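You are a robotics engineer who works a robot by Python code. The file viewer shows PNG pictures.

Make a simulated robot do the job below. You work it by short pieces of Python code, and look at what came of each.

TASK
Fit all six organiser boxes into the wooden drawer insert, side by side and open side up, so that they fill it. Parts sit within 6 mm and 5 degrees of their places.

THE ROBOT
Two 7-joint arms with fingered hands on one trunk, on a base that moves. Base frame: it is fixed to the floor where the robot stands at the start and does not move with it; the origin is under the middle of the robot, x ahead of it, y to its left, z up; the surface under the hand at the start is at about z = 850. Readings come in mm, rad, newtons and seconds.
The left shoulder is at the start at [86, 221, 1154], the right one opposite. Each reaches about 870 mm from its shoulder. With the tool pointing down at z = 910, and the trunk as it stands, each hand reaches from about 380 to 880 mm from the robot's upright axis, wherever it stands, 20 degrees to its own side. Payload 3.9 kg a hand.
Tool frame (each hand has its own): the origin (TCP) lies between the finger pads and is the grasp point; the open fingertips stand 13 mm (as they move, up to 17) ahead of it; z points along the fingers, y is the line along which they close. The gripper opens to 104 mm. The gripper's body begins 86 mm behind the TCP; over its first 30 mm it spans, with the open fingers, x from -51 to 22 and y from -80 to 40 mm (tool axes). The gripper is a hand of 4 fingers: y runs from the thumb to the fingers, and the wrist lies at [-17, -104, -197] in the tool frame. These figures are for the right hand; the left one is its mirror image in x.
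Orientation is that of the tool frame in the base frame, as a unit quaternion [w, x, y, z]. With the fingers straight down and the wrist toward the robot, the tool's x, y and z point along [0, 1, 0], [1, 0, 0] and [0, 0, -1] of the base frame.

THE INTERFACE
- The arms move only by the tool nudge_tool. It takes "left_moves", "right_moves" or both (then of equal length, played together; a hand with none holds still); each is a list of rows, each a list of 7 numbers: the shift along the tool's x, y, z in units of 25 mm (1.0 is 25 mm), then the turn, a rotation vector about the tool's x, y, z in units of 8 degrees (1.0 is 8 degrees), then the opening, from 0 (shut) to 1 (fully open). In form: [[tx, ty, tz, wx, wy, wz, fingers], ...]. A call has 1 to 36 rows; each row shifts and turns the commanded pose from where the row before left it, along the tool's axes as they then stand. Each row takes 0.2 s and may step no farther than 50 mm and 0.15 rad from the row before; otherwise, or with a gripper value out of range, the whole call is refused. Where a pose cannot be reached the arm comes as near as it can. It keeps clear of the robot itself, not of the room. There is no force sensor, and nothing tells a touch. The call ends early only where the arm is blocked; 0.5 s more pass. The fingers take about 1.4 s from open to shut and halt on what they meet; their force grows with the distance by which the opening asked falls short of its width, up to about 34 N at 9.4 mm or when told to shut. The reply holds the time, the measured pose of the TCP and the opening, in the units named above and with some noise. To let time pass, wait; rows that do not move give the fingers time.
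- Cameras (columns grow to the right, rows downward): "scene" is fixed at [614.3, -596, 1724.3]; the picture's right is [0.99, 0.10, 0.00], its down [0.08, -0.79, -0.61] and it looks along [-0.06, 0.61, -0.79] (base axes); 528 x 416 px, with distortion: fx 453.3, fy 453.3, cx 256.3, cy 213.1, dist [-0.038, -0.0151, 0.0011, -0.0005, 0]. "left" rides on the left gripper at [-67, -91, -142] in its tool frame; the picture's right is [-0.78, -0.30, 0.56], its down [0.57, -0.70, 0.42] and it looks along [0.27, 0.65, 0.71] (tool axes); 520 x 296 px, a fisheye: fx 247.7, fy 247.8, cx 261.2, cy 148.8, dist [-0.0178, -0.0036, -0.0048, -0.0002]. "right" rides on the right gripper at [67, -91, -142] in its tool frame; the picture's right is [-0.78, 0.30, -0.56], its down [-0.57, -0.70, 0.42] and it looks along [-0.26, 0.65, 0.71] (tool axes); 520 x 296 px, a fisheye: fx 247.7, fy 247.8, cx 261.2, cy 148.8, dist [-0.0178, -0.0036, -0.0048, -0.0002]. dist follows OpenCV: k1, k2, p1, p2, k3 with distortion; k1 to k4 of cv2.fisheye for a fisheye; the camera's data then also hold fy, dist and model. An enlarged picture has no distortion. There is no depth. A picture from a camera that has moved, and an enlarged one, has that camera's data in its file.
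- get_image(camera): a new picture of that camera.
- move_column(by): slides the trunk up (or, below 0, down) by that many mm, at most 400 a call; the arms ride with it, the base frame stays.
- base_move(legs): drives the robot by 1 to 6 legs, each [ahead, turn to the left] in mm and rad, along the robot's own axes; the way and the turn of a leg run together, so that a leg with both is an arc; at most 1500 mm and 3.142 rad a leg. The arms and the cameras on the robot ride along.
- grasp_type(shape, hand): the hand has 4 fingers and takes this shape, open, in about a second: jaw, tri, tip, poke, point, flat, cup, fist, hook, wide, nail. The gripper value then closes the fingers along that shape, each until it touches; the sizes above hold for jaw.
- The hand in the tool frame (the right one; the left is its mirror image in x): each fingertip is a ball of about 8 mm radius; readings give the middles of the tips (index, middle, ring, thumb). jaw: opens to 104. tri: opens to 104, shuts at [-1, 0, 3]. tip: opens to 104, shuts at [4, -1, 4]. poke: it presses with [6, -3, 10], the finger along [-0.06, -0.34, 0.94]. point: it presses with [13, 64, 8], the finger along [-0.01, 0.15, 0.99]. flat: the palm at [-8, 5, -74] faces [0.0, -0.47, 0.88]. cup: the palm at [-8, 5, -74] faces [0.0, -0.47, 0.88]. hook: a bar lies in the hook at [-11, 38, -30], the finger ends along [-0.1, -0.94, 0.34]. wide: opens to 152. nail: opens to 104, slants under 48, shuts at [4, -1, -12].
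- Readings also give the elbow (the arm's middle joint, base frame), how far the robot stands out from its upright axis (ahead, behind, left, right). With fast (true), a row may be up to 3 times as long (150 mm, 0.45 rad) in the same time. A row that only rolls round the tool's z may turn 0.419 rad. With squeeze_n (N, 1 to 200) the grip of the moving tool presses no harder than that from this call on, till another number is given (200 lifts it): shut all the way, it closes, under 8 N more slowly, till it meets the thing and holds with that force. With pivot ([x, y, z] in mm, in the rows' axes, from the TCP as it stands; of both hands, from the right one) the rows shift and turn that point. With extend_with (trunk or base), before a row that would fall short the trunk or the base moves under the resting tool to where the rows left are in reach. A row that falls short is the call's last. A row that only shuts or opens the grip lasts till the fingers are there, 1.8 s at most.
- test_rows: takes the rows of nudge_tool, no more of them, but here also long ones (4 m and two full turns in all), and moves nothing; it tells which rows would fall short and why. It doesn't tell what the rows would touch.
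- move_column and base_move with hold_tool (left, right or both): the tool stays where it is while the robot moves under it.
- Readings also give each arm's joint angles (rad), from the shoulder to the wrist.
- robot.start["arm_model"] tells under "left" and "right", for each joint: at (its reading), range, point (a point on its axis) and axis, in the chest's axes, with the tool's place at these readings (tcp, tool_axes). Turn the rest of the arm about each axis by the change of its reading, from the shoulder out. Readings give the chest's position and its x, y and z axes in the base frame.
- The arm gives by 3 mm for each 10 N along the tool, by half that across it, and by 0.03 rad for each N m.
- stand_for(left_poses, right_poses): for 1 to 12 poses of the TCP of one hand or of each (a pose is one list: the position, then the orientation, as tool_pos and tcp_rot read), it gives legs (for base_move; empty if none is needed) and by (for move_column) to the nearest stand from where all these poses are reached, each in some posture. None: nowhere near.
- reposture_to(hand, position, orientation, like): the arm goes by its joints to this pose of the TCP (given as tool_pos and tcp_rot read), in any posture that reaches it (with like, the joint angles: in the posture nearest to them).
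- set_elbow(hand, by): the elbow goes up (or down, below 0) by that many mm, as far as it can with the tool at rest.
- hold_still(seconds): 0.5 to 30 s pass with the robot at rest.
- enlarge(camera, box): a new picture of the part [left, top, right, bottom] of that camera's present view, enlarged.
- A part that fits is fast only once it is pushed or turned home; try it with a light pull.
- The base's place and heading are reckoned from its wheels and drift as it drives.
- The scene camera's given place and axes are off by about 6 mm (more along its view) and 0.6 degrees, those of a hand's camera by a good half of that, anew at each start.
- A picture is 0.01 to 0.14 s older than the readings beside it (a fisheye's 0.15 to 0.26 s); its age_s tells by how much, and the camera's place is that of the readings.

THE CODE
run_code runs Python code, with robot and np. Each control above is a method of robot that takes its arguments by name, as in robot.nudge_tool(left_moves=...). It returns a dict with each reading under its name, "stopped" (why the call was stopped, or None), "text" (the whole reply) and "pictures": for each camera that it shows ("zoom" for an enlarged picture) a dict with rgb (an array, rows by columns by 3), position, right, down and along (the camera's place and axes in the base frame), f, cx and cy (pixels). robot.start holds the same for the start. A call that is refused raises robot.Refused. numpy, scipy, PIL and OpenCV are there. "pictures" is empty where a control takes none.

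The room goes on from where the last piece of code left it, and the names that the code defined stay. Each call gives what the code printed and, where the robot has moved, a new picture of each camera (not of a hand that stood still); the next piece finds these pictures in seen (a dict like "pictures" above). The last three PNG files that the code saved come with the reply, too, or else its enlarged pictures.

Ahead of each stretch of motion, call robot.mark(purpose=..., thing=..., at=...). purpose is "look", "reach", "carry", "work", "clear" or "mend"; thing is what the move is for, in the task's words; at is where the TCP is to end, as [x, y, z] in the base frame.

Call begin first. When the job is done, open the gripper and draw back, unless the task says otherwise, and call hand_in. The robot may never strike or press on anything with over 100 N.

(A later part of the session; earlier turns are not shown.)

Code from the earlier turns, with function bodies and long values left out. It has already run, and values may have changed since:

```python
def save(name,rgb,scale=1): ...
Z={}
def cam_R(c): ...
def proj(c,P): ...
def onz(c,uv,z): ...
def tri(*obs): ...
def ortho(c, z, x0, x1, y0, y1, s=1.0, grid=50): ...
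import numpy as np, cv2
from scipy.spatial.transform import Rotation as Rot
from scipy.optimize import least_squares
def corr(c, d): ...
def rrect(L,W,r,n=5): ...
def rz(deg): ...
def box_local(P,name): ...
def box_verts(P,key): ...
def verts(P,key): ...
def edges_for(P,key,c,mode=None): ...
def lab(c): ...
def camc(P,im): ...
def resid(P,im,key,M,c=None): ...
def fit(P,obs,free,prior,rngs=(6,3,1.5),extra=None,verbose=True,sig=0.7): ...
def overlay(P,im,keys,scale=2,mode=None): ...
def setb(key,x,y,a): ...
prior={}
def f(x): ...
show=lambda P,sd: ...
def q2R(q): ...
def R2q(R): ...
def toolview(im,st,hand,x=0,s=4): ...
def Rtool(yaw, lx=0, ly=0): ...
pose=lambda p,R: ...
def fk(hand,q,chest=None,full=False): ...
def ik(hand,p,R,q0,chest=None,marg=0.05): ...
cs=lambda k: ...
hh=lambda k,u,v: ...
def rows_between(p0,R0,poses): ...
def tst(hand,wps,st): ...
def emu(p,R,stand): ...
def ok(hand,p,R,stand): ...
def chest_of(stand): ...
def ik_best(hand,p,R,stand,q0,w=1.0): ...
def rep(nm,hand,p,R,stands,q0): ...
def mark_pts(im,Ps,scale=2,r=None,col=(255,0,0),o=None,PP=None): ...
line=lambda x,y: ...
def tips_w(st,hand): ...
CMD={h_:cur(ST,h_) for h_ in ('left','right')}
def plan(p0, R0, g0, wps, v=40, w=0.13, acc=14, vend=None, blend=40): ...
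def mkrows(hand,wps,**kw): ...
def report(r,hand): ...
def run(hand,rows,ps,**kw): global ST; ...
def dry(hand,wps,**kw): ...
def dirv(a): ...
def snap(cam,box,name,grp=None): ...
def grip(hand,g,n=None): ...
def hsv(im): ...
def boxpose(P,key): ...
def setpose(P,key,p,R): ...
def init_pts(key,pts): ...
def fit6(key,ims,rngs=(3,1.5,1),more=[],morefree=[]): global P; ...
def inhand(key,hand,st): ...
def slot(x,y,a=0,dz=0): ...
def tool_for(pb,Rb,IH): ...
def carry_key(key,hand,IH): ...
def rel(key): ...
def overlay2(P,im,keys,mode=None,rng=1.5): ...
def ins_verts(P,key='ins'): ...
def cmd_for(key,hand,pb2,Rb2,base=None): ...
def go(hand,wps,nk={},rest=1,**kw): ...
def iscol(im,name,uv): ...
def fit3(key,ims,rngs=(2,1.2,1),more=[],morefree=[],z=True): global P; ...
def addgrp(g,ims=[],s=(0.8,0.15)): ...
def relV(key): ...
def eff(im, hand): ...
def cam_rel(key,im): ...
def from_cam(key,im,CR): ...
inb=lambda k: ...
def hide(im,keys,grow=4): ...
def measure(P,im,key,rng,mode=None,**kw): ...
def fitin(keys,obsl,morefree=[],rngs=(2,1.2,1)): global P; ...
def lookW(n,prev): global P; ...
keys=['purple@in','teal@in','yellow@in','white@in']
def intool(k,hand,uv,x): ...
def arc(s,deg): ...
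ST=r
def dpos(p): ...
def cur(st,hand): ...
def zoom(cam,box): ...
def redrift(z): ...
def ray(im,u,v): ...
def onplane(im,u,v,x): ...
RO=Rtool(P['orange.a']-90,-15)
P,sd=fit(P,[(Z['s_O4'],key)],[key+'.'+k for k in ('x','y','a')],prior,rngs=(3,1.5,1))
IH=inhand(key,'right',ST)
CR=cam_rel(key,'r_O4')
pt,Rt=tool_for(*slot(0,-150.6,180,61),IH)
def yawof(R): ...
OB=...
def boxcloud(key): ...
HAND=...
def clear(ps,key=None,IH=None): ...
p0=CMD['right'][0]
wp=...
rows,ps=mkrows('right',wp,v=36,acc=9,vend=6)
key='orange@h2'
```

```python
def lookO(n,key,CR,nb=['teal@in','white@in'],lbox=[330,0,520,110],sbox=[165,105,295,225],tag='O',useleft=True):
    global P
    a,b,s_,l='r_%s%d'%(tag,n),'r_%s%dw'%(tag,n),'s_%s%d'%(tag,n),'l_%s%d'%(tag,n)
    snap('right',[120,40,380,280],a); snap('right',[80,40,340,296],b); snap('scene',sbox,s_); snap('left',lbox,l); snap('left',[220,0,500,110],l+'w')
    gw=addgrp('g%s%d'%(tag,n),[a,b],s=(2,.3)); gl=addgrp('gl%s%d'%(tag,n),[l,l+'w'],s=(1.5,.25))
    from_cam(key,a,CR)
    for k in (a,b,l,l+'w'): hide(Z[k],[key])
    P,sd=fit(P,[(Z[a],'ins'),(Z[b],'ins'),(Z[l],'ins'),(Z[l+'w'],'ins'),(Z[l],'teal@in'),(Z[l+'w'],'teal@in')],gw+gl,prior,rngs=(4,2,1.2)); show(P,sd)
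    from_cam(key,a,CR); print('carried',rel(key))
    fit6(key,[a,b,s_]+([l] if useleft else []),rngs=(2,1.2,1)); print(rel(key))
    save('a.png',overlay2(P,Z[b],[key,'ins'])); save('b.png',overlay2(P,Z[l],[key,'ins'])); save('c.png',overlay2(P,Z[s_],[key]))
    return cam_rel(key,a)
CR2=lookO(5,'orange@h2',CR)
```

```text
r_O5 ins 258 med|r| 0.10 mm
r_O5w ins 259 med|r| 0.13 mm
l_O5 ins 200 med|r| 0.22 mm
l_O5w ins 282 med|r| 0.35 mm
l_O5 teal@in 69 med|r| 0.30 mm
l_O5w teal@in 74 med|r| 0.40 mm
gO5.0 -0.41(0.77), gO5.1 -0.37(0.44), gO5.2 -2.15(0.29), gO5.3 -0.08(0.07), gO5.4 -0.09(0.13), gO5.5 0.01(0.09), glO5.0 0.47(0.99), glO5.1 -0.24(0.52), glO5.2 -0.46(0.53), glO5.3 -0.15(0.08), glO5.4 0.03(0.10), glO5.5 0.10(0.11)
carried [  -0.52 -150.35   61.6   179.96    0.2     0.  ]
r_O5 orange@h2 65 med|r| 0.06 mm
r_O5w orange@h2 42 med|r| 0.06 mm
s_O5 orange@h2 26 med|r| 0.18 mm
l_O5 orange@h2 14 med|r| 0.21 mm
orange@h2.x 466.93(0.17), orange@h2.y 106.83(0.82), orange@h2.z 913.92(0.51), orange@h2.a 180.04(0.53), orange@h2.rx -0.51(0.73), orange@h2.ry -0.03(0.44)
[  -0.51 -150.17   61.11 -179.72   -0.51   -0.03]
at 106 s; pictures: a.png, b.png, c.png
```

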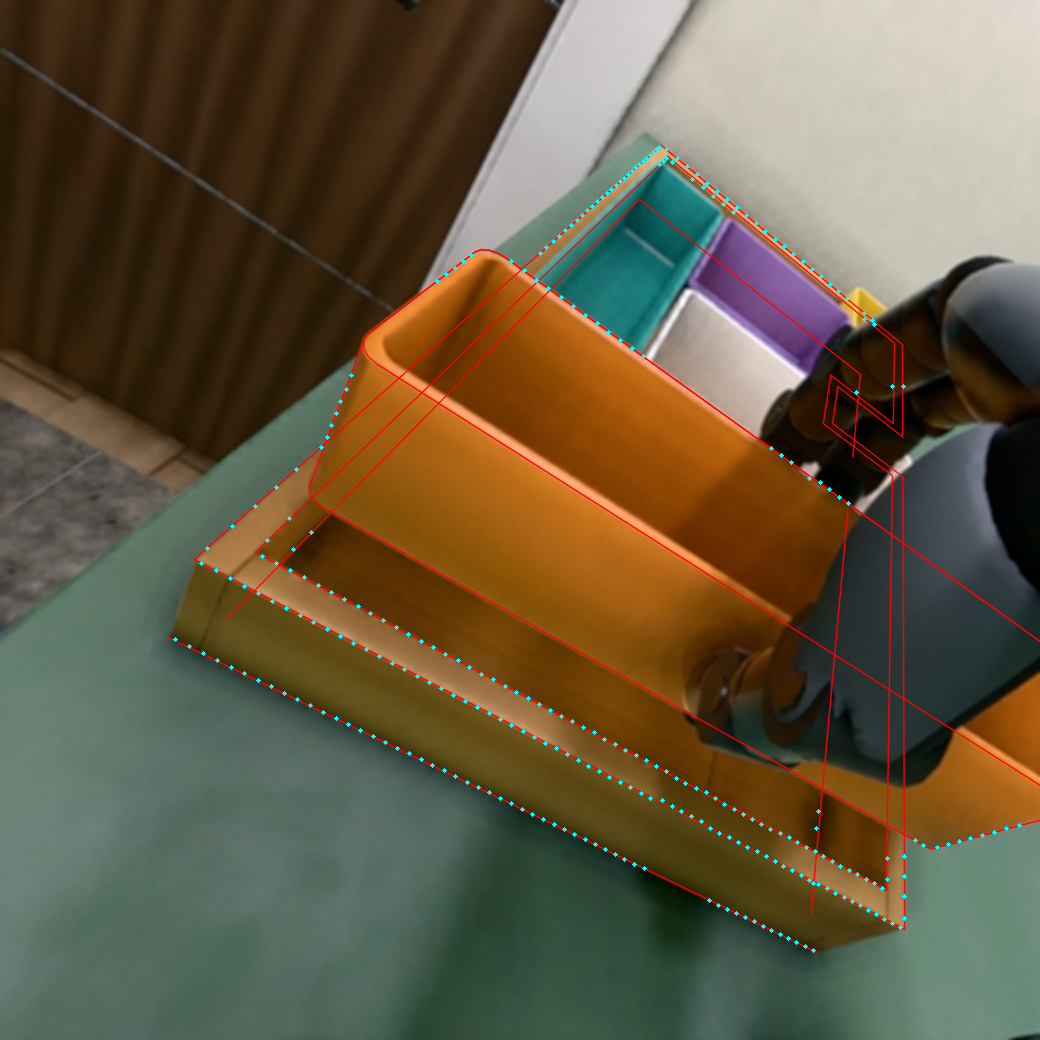

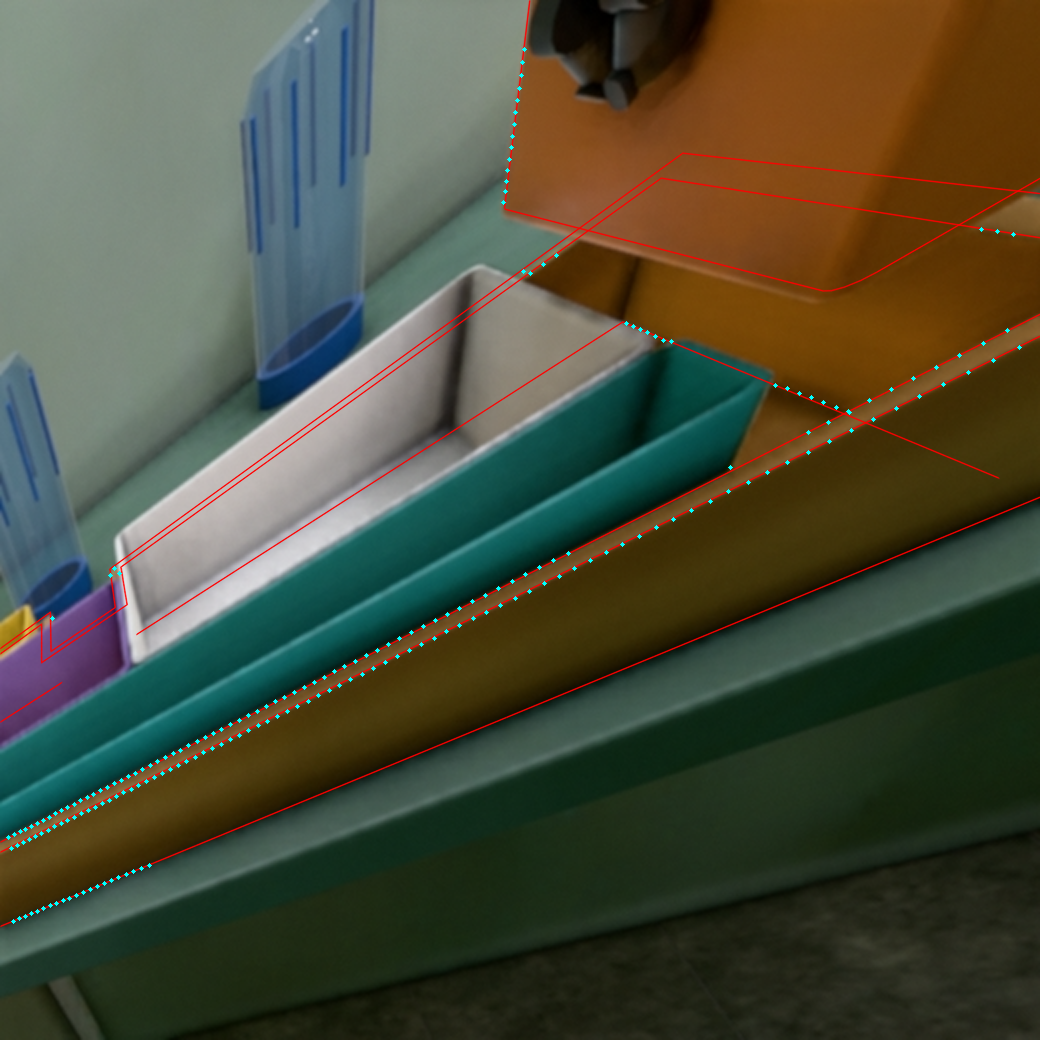

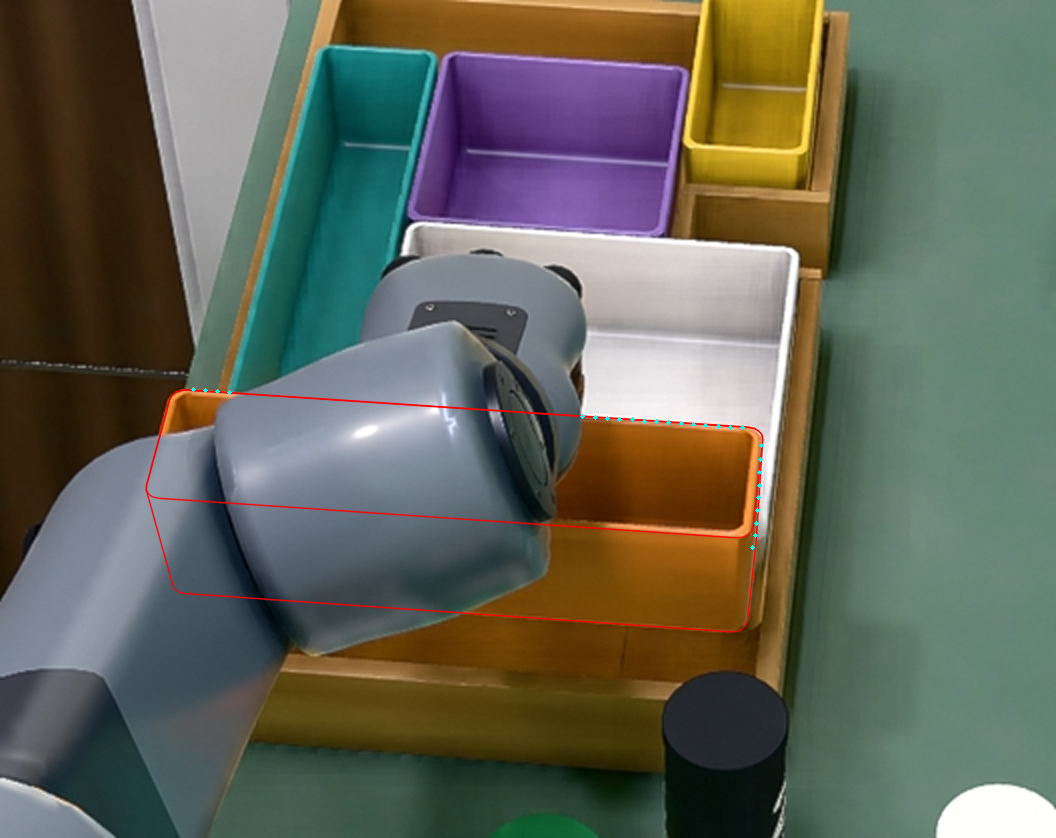

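```python
key='orange@h2'; from_cam(key,'r_O5',CR); P[key+'.z']-=0.8; print(rel(key))
pc,Rc=cmd_for(key,'right',*slot(0,-149.9,180,40.5)); print(pc-CMD['right'][0],np.degrees(Rot.from_matrix(Rc@CMD['right'][1].T).as_rotvec()))
r=go('right',[(pc,CMD['right'][1],0)],v=7,acc=4,vend=3,rest=2)
CR3=lookO(6,'orange@h3',CR)
```

```text
[  -0.52 -150.35   60.8   179.96    0.2     0.  ]
[  0.53   0.3  -20.3 ] [0.2  0.   0.04]
7 rows
t 107.4 right pos [469.69 108.25 934.  ] err [1.64 0.54 0.34] rot err deg [-0.   -0.14 -0.03] grip 42.8 stopped None
   q [0.318, 1.241, -1.257, 2.122, 0.363, -0.162, 0.382] elbow [418.5, -342.7, 1269.9] chest [66.3, 17.5, 1378.0]
r_O6 ins 245 med|r| 0.11 mm
r_O6w ins 239 med|r| 0.11 mm
l_O6 ins 206 med|r| 0.23 mm
l_O6w ins 269 med|r| 0.37 mm
l_O6 teal@in 52 med|r| 0.28 mm
l_O6w teal@in 63 med|r| 0.40 mm
gO6.0 0.60(0.93), gO6.1 0.46(0.60), gO6.2 -2.92(0.43), gO6.3 -0.01(0.10), gO6.4 0.02(0.15), gO6.5 0.04(0.10), glO6.0 0.41(1.08), glO6.1 -0.53(0.68), glO6.2 -0.68(0.83), glO6.3 -0.18(0.13), glO6.4 0.10(0.13), glO6.5 0.16(0.11)
carried [   2.95 -150.26   42.95  179.87    0.01    0.09]
r_O6 orange@h3 76 med|r| 0.12 mm
r_O6w orange@h3 50 med|r| 0.19 mm
s_O6 orange@h3 22 med|r| 0.42 mm
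l_O6 orange@h3 13 med|r| 0.47 mm
orange@h3.x 470.35(0.16), orange@h3.y 106.66(0.48), orange@h3.z 895.16(0.24), orange@h3.a 179.87(0.25), orange@h3.rx -0.28(0.76), orange@h3.ry 0.02(0.24)
[   2.92 -150.32   42.35 -179.9    -0.28    0.02]
at 107 s; pictures: scene, right, a.png, b.png, c.png
```

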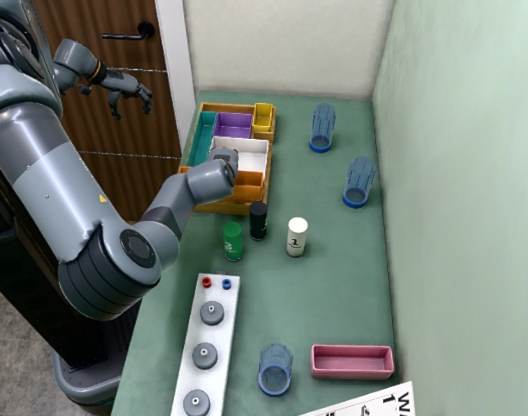

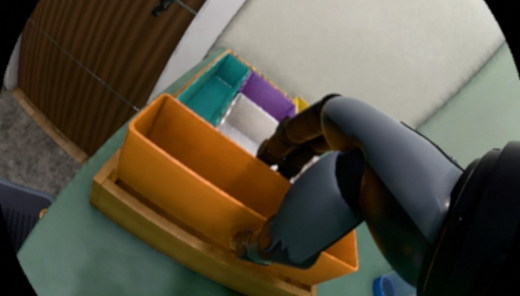

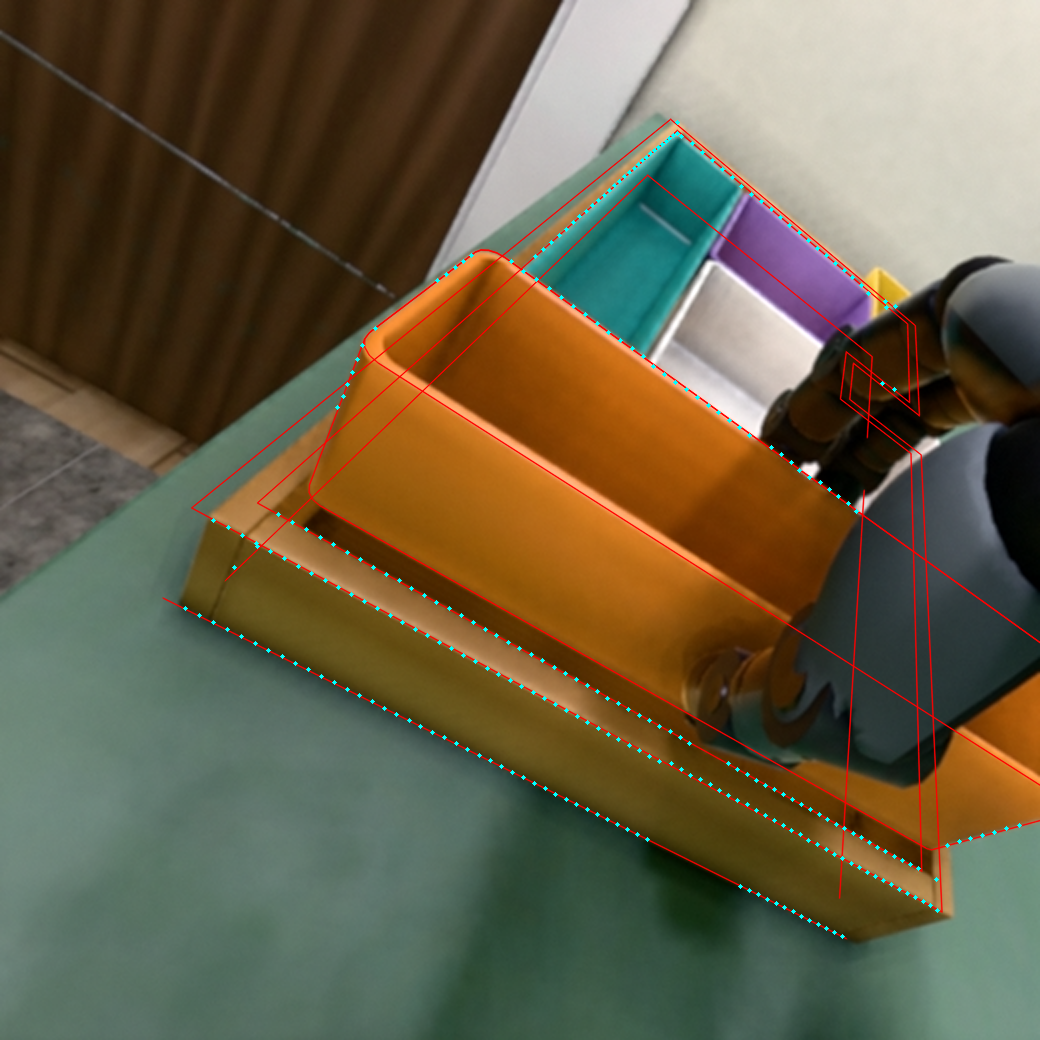

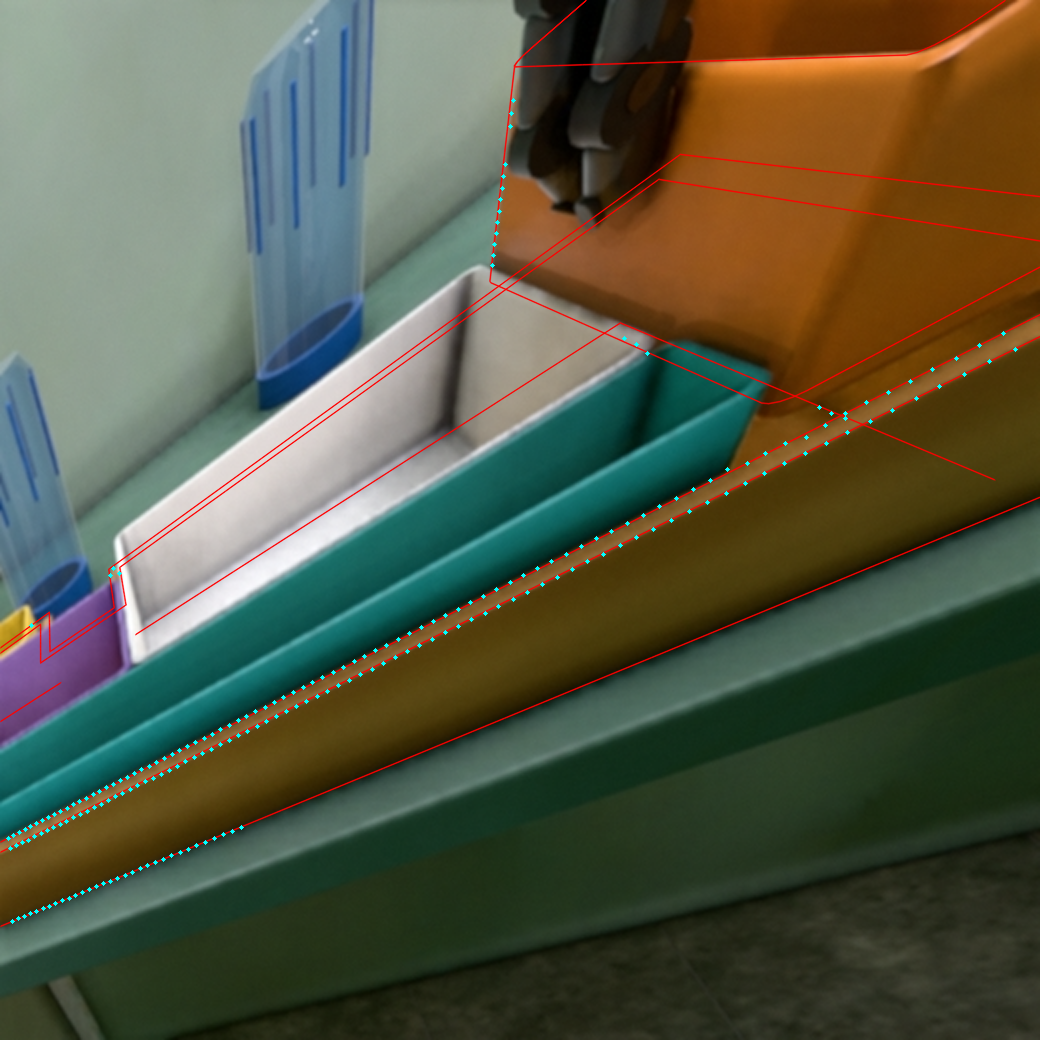

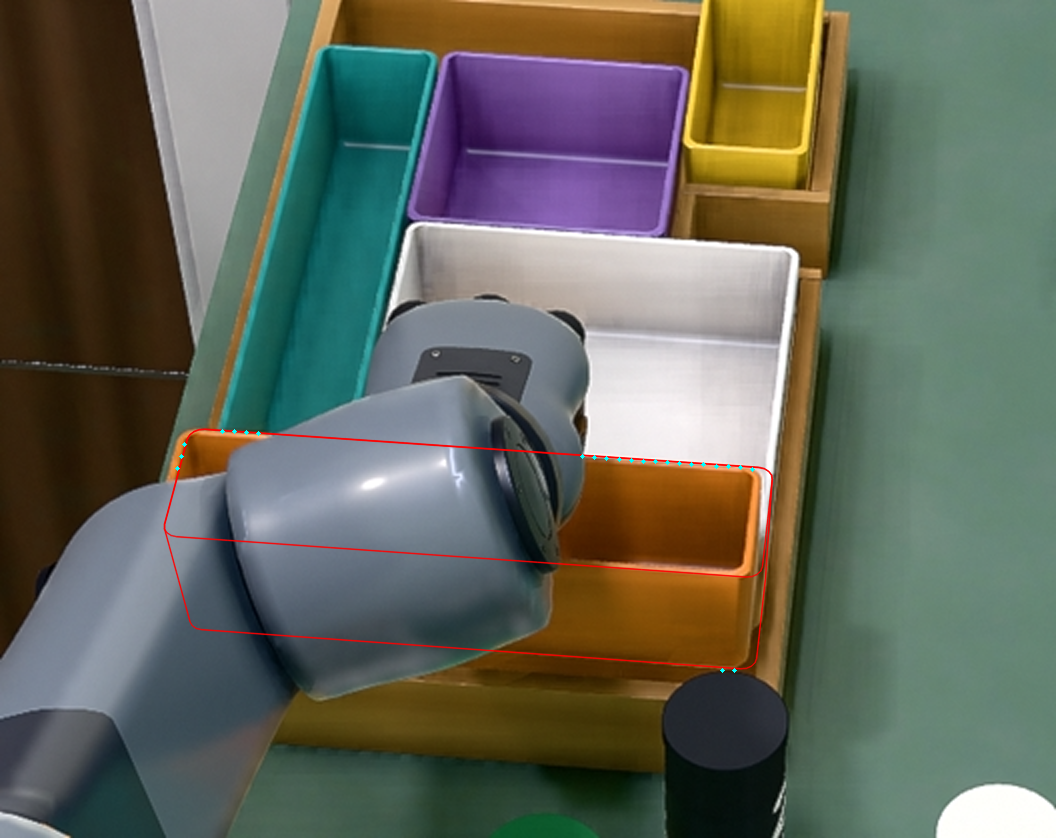

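```python
key='orange@h3'; gw=['gO6.%d'%i for i in range(6)]
print(Z['r_O5']['position'],Z['r_O6']['position'],Z['r_O6w']['position'])
def setgrp_from_box(key,im,CR,grp):
    # group values such that the held box, as seen before, stands at key's pose
    pb,Rb=boxpose(P,key)
    def f(x):
        Q=dict(P); Q.update(zip(grp,x)); c=camc(Q,Z[im]); M=cam_R(c)
        return np.r_[c['position']+M.T@CR[0]-pb,100*Rot.from_matrix(M.T@CR[1]@Rb.T).as_rotvec()]
    P.update(zip(grp,least_squares(f,np.zeros(6)).x))
setpose(P,key,*slot(-0.6,-150.2,180,41.5)); setgrp_from_box(key,'r_O6',CR,gw); print([round(P[g],2) for g in gw])
P,sd=fit(P,[(Z['r_O6'],'ins'),(Z['r_O6w'],'ins')],gw,prior,rngs=(2,1.2,1)); show(P,sd)
from_cam(key,'r_O6',CR); print('carried',rel(key))
fit6(key,['r_O6','r_O6w','s_O6','l_O6'],rngs=(2,1.2,1)); print(rel(key))
save('a.png',overlay2(P,Z['r_O6w'],[key,'ins'])); save('b.png',overlay2(P,Z['l_O6'],[key,'ins'])); save('c.png',overlay2(P,Z['s_O6'],[key]))
```

```text
[ 400.24  -13.4  1067.6 ] [ 402.24  -12.78 1047.9 ] [ 402.24  -12.78 1047.9 ]
[np.float64(-2.6), np.float64(-0.43), np.float64(-3.1), np.float64(0.09), np.float64(-0.11), np.float64(0.04)]
r_O6 ins 267 med|r| 0.13 mm
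r_O6w ins 259 med|r| 0.13 mm
gO6.0 -1.75(0.76), gO6.1 -1.23(0.42), gO6.2 -3.46(0.38), gO6.3 0.00(0.08), gO6.4 -0.06(0.13), gO6.5 0.08(0.09)
carried [  -0.25 -150.09   42.63  179.9     0.03    0.01]
r_O6 orange@h3 77 med|r| 0.09 mm
r_O6w orange@h3 51 med|r| 0.11 mm
s_O6 orange@h3 25 med|r| 0.35 mm
l_O6 orange@h3 16 med|r| 0.24 mm
orange@h3.x 467.17(0.15), orange@h3.y 107.02(0.53), orange@h3.z 894.79(0.29), orange@h3.a 179.99(0.27), orange@h3.rx -0.51(0.72), orange@h3.ry -0.10(0.26)
[  -0.27 -149.98   41.98 -179.78   -0.51   -0.1 ]
at 107 s; pictures: a.png, b.png, c.png
```

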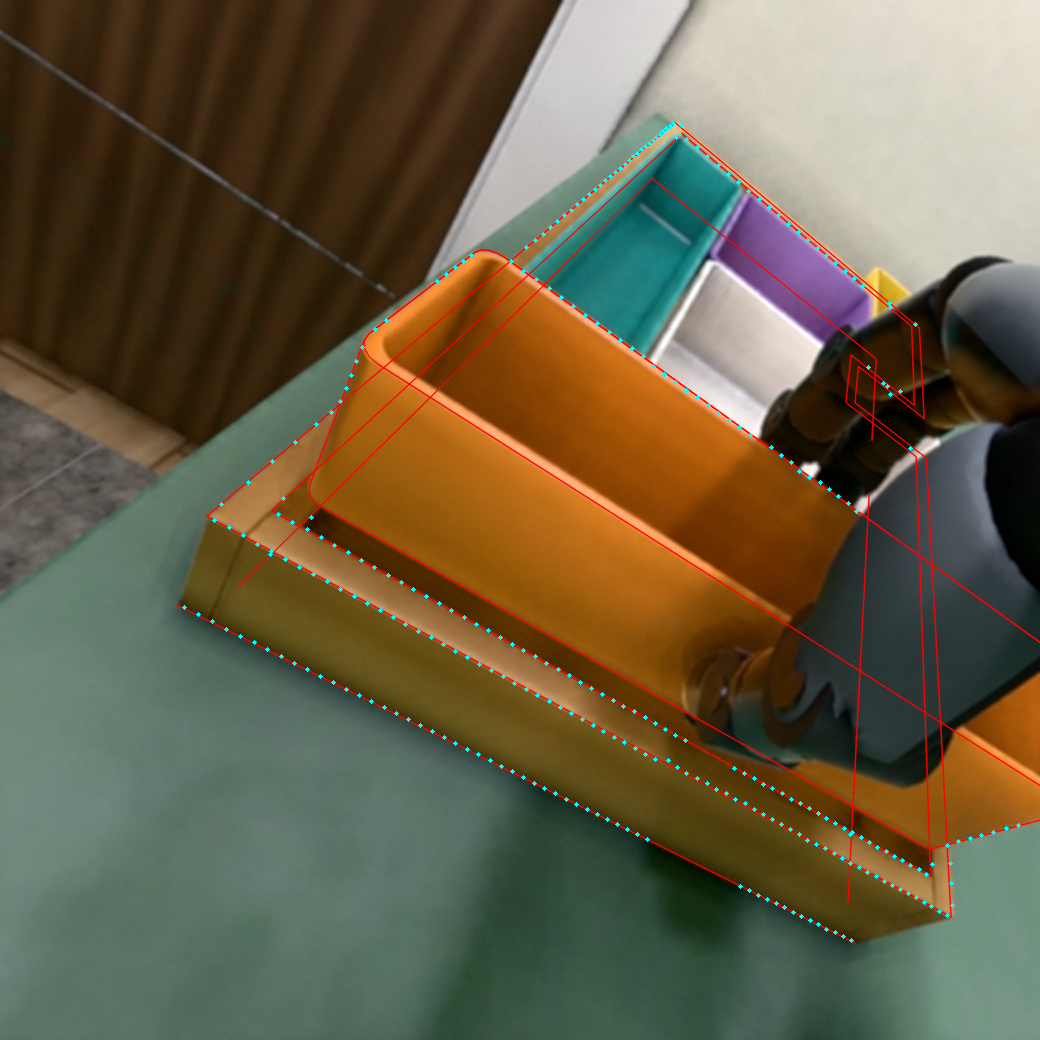

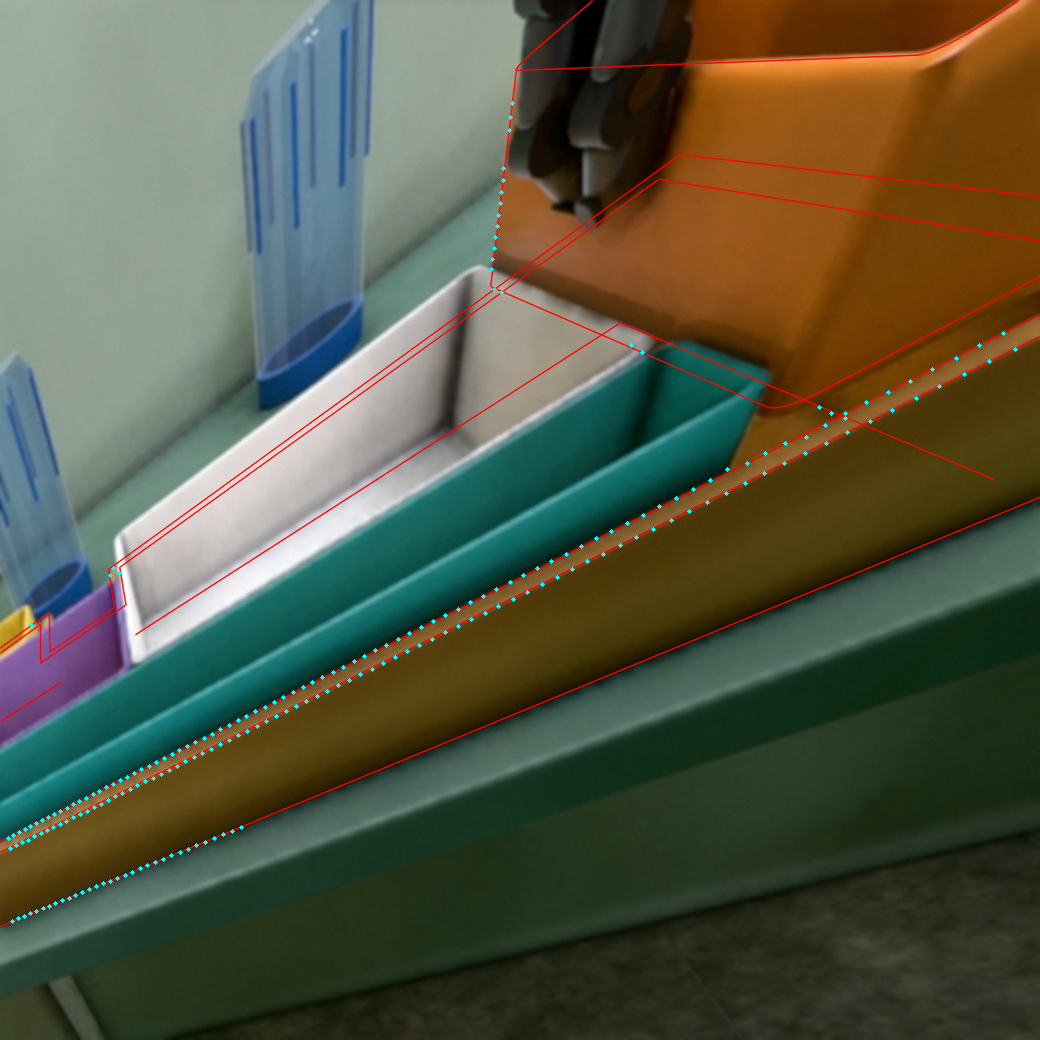

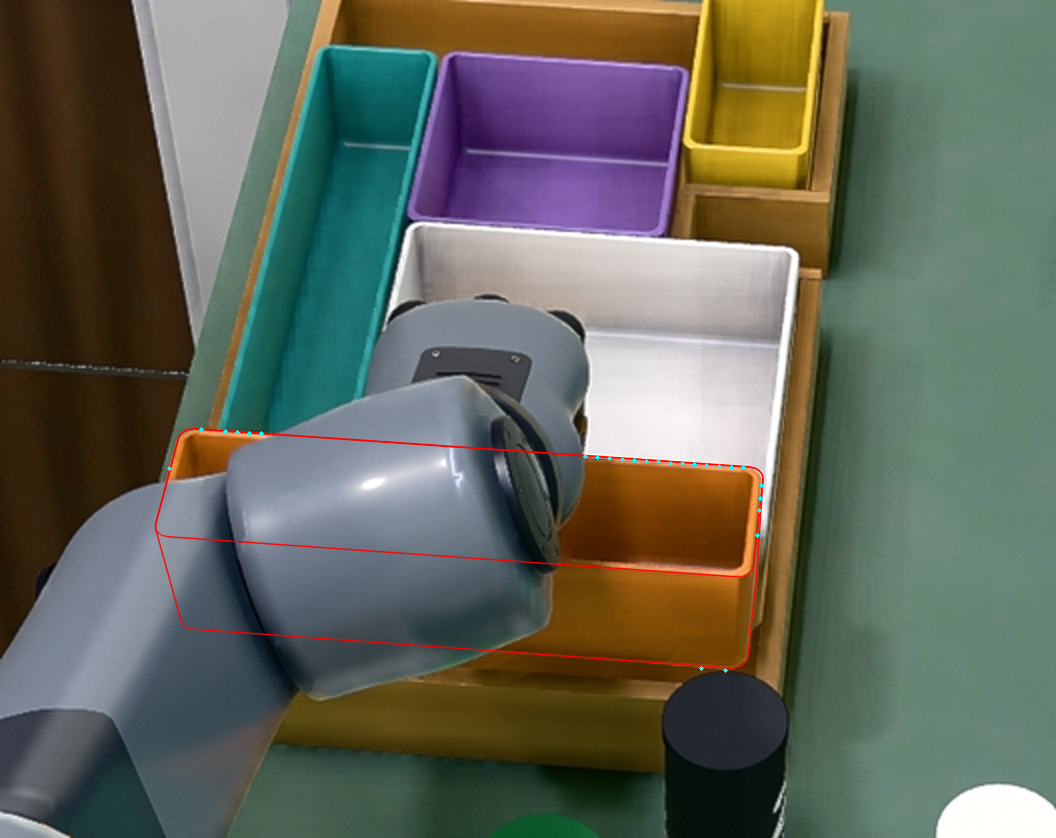

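```python
pc=CMD['right'][0]+[0.3,0,-22.7]
r=go('right',[(pc,CMD['right'][1],0)],v=6,acc=3,vend=3,rest=2)
snap('right',[80,40,340,296],'r_O7w'); snap('scene',[165,105,295,225],'s_O7'); snap('left',[400,0,520,70],'l_O7')
key='orange@h4'; setpose(P,key,*slot(-0.2,-150,180,19))
gw=addgrp('gO7',['r_O7w'],s=(3,.3)); setgrp_from_box(key,'r_O7w',CR,gw); hide(Z['r_O7w'],[key])
P,sd=fit(P,[(Z['r_O7w'],'ins')],gw,prior,rngs=(2,1.2,1)); from_cam(key,'r_O7w',CR); print('carried',rel(key))
Z['l_O7']['grp']='glO5'
save('a.png',overlay2(P,Z['r_O7w'],[key,'ins'])); save('b.png',overlay(P,Z['l_O7'],[key,'teal@in'])); save('c.png',overlay2(P,Z['s_O7'],[key]))
```

```text
8 rows
t 109.1 right pos [468.59 108.04 913.3 ] err [0.24 0.33 2.34] rot err deg [-0.   -0.25 -0.04] grip 42.8 stopped None
   q [0.298, 1.19, -1.26, 2.056, 0.349, -0.14, 0.361] elbow [414.3, -338.4, 1257.0] chest [66.1, 17.7, 1377.6]
r_O7w ins 127 med|r| 0.07 mm
carried [  -0.62 -149.85   21.05  179.97    0.18    0.12]
at 109 s; pictures: scene, right, a.png, b.png, c.png
```

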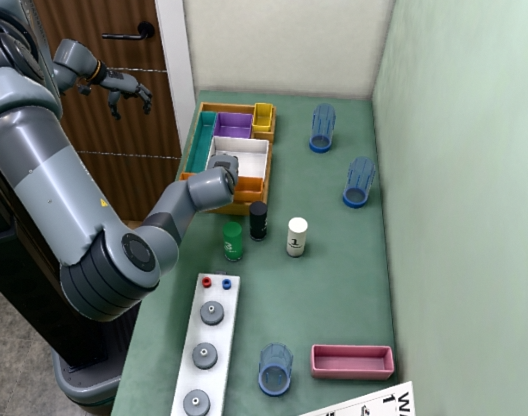

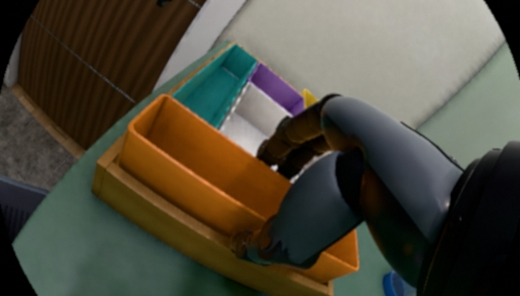

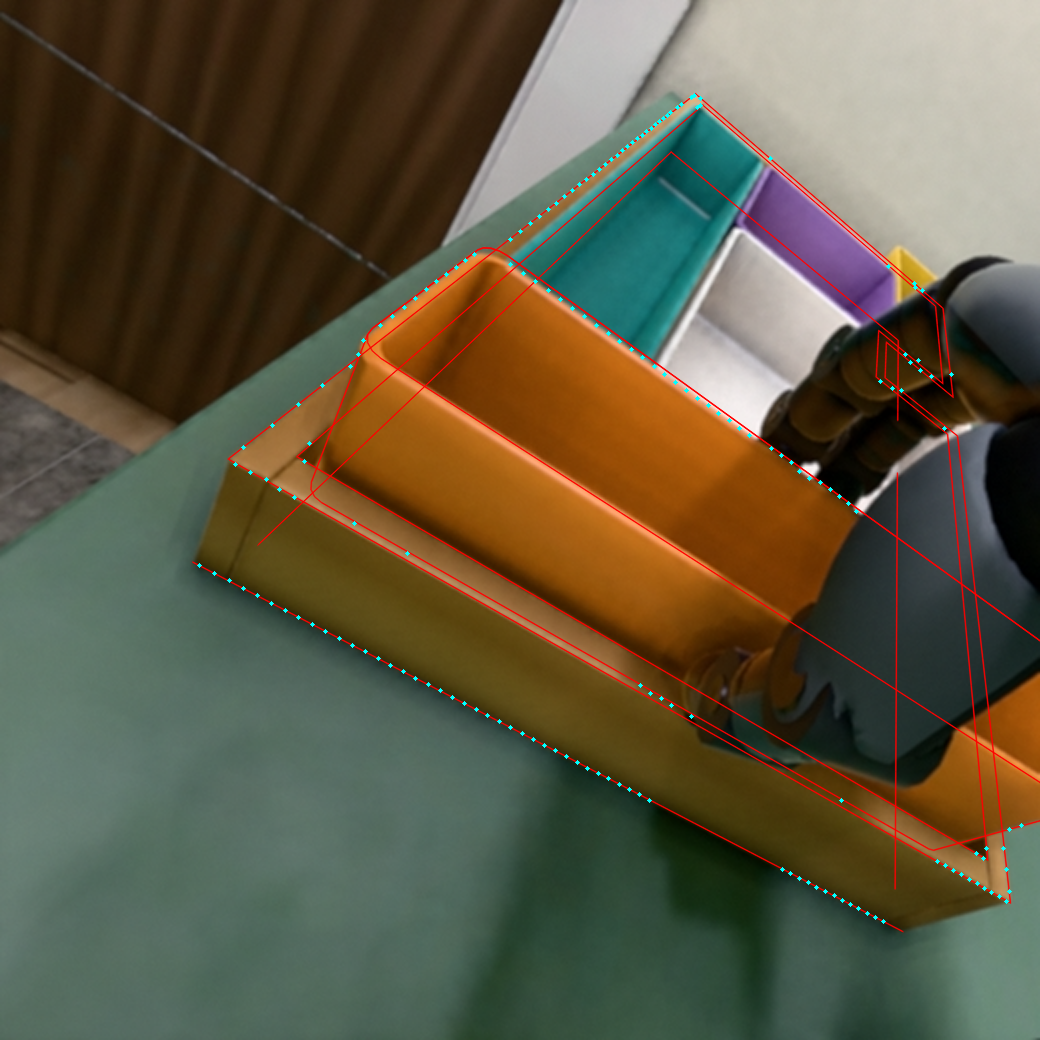

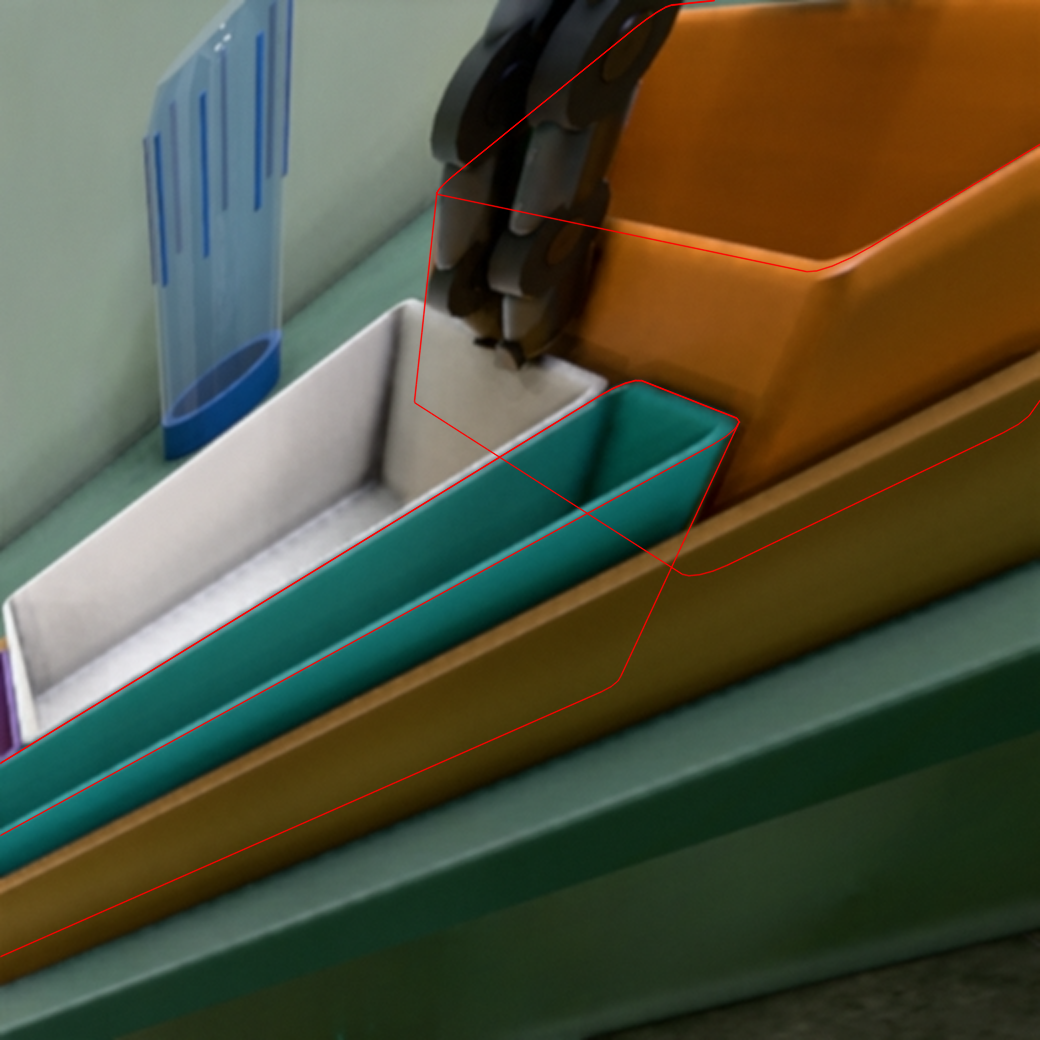

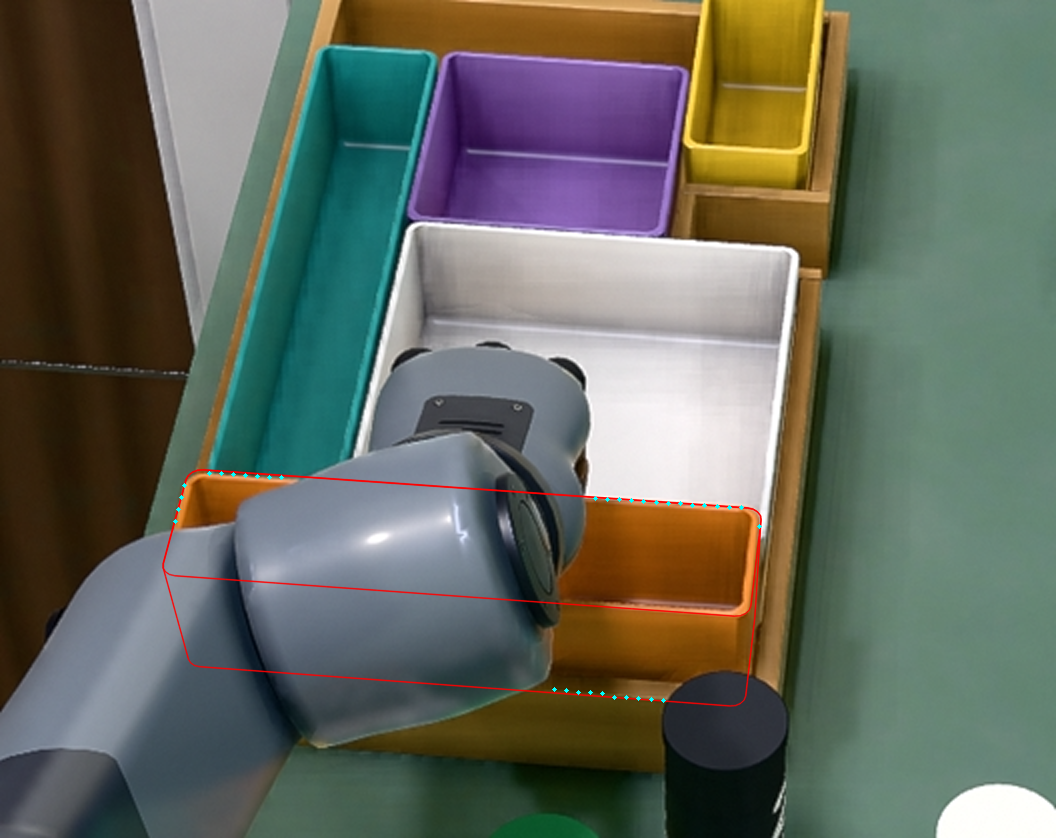

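```python
robot.mark(purpose='clear',thing='orange organiser box',at=[float(v) for v in CMD['right'][0]+[0,0,90]])
r=grip('right',0.54)
snap('right',[80,40,340,296],'r_O8w'); snap('scene',[165,105,295,225],'s_O8'); snap('left',[400,0,520,70],'l_O8')
key='orange@in'; setpose(P,key,*slot(-0.2,-150,180,1.3)); Z['l_O8']['grp']='glO5'; Z['r_O8w']['grp']='gO7'
save('a.png',overlay(P,Z['r_O8w'],[key,'ins'])); save('b.png',overlay(P,Z['l_O8'],[key,'teal@in'])); save('c.png',overlay(P,Z['s_O8'],[key]+keys))
```

```text
t 110.6 right pos [468.19 108.14 911.8 ] err [-0.16  0.43  0.84] rot err deg [-0.36 -0.03 -0.01] grip 59.0 stopped None
   q [0.302, 1.189, -1.265, 2.054, 0.353, -0.143, 0.361] elbow [414.8, -341.2, 1254.3] chest [67.0, 16.4, 1377.7]
[[10.3, 35.8, 3.7], [-11.4, 36.0, 3.6], [-29.7, -6.7, -53.6], [-0.3, -39.7, 2.2]]
at 111 s; pictures: scene, right, a.png, b.png, c.png
```

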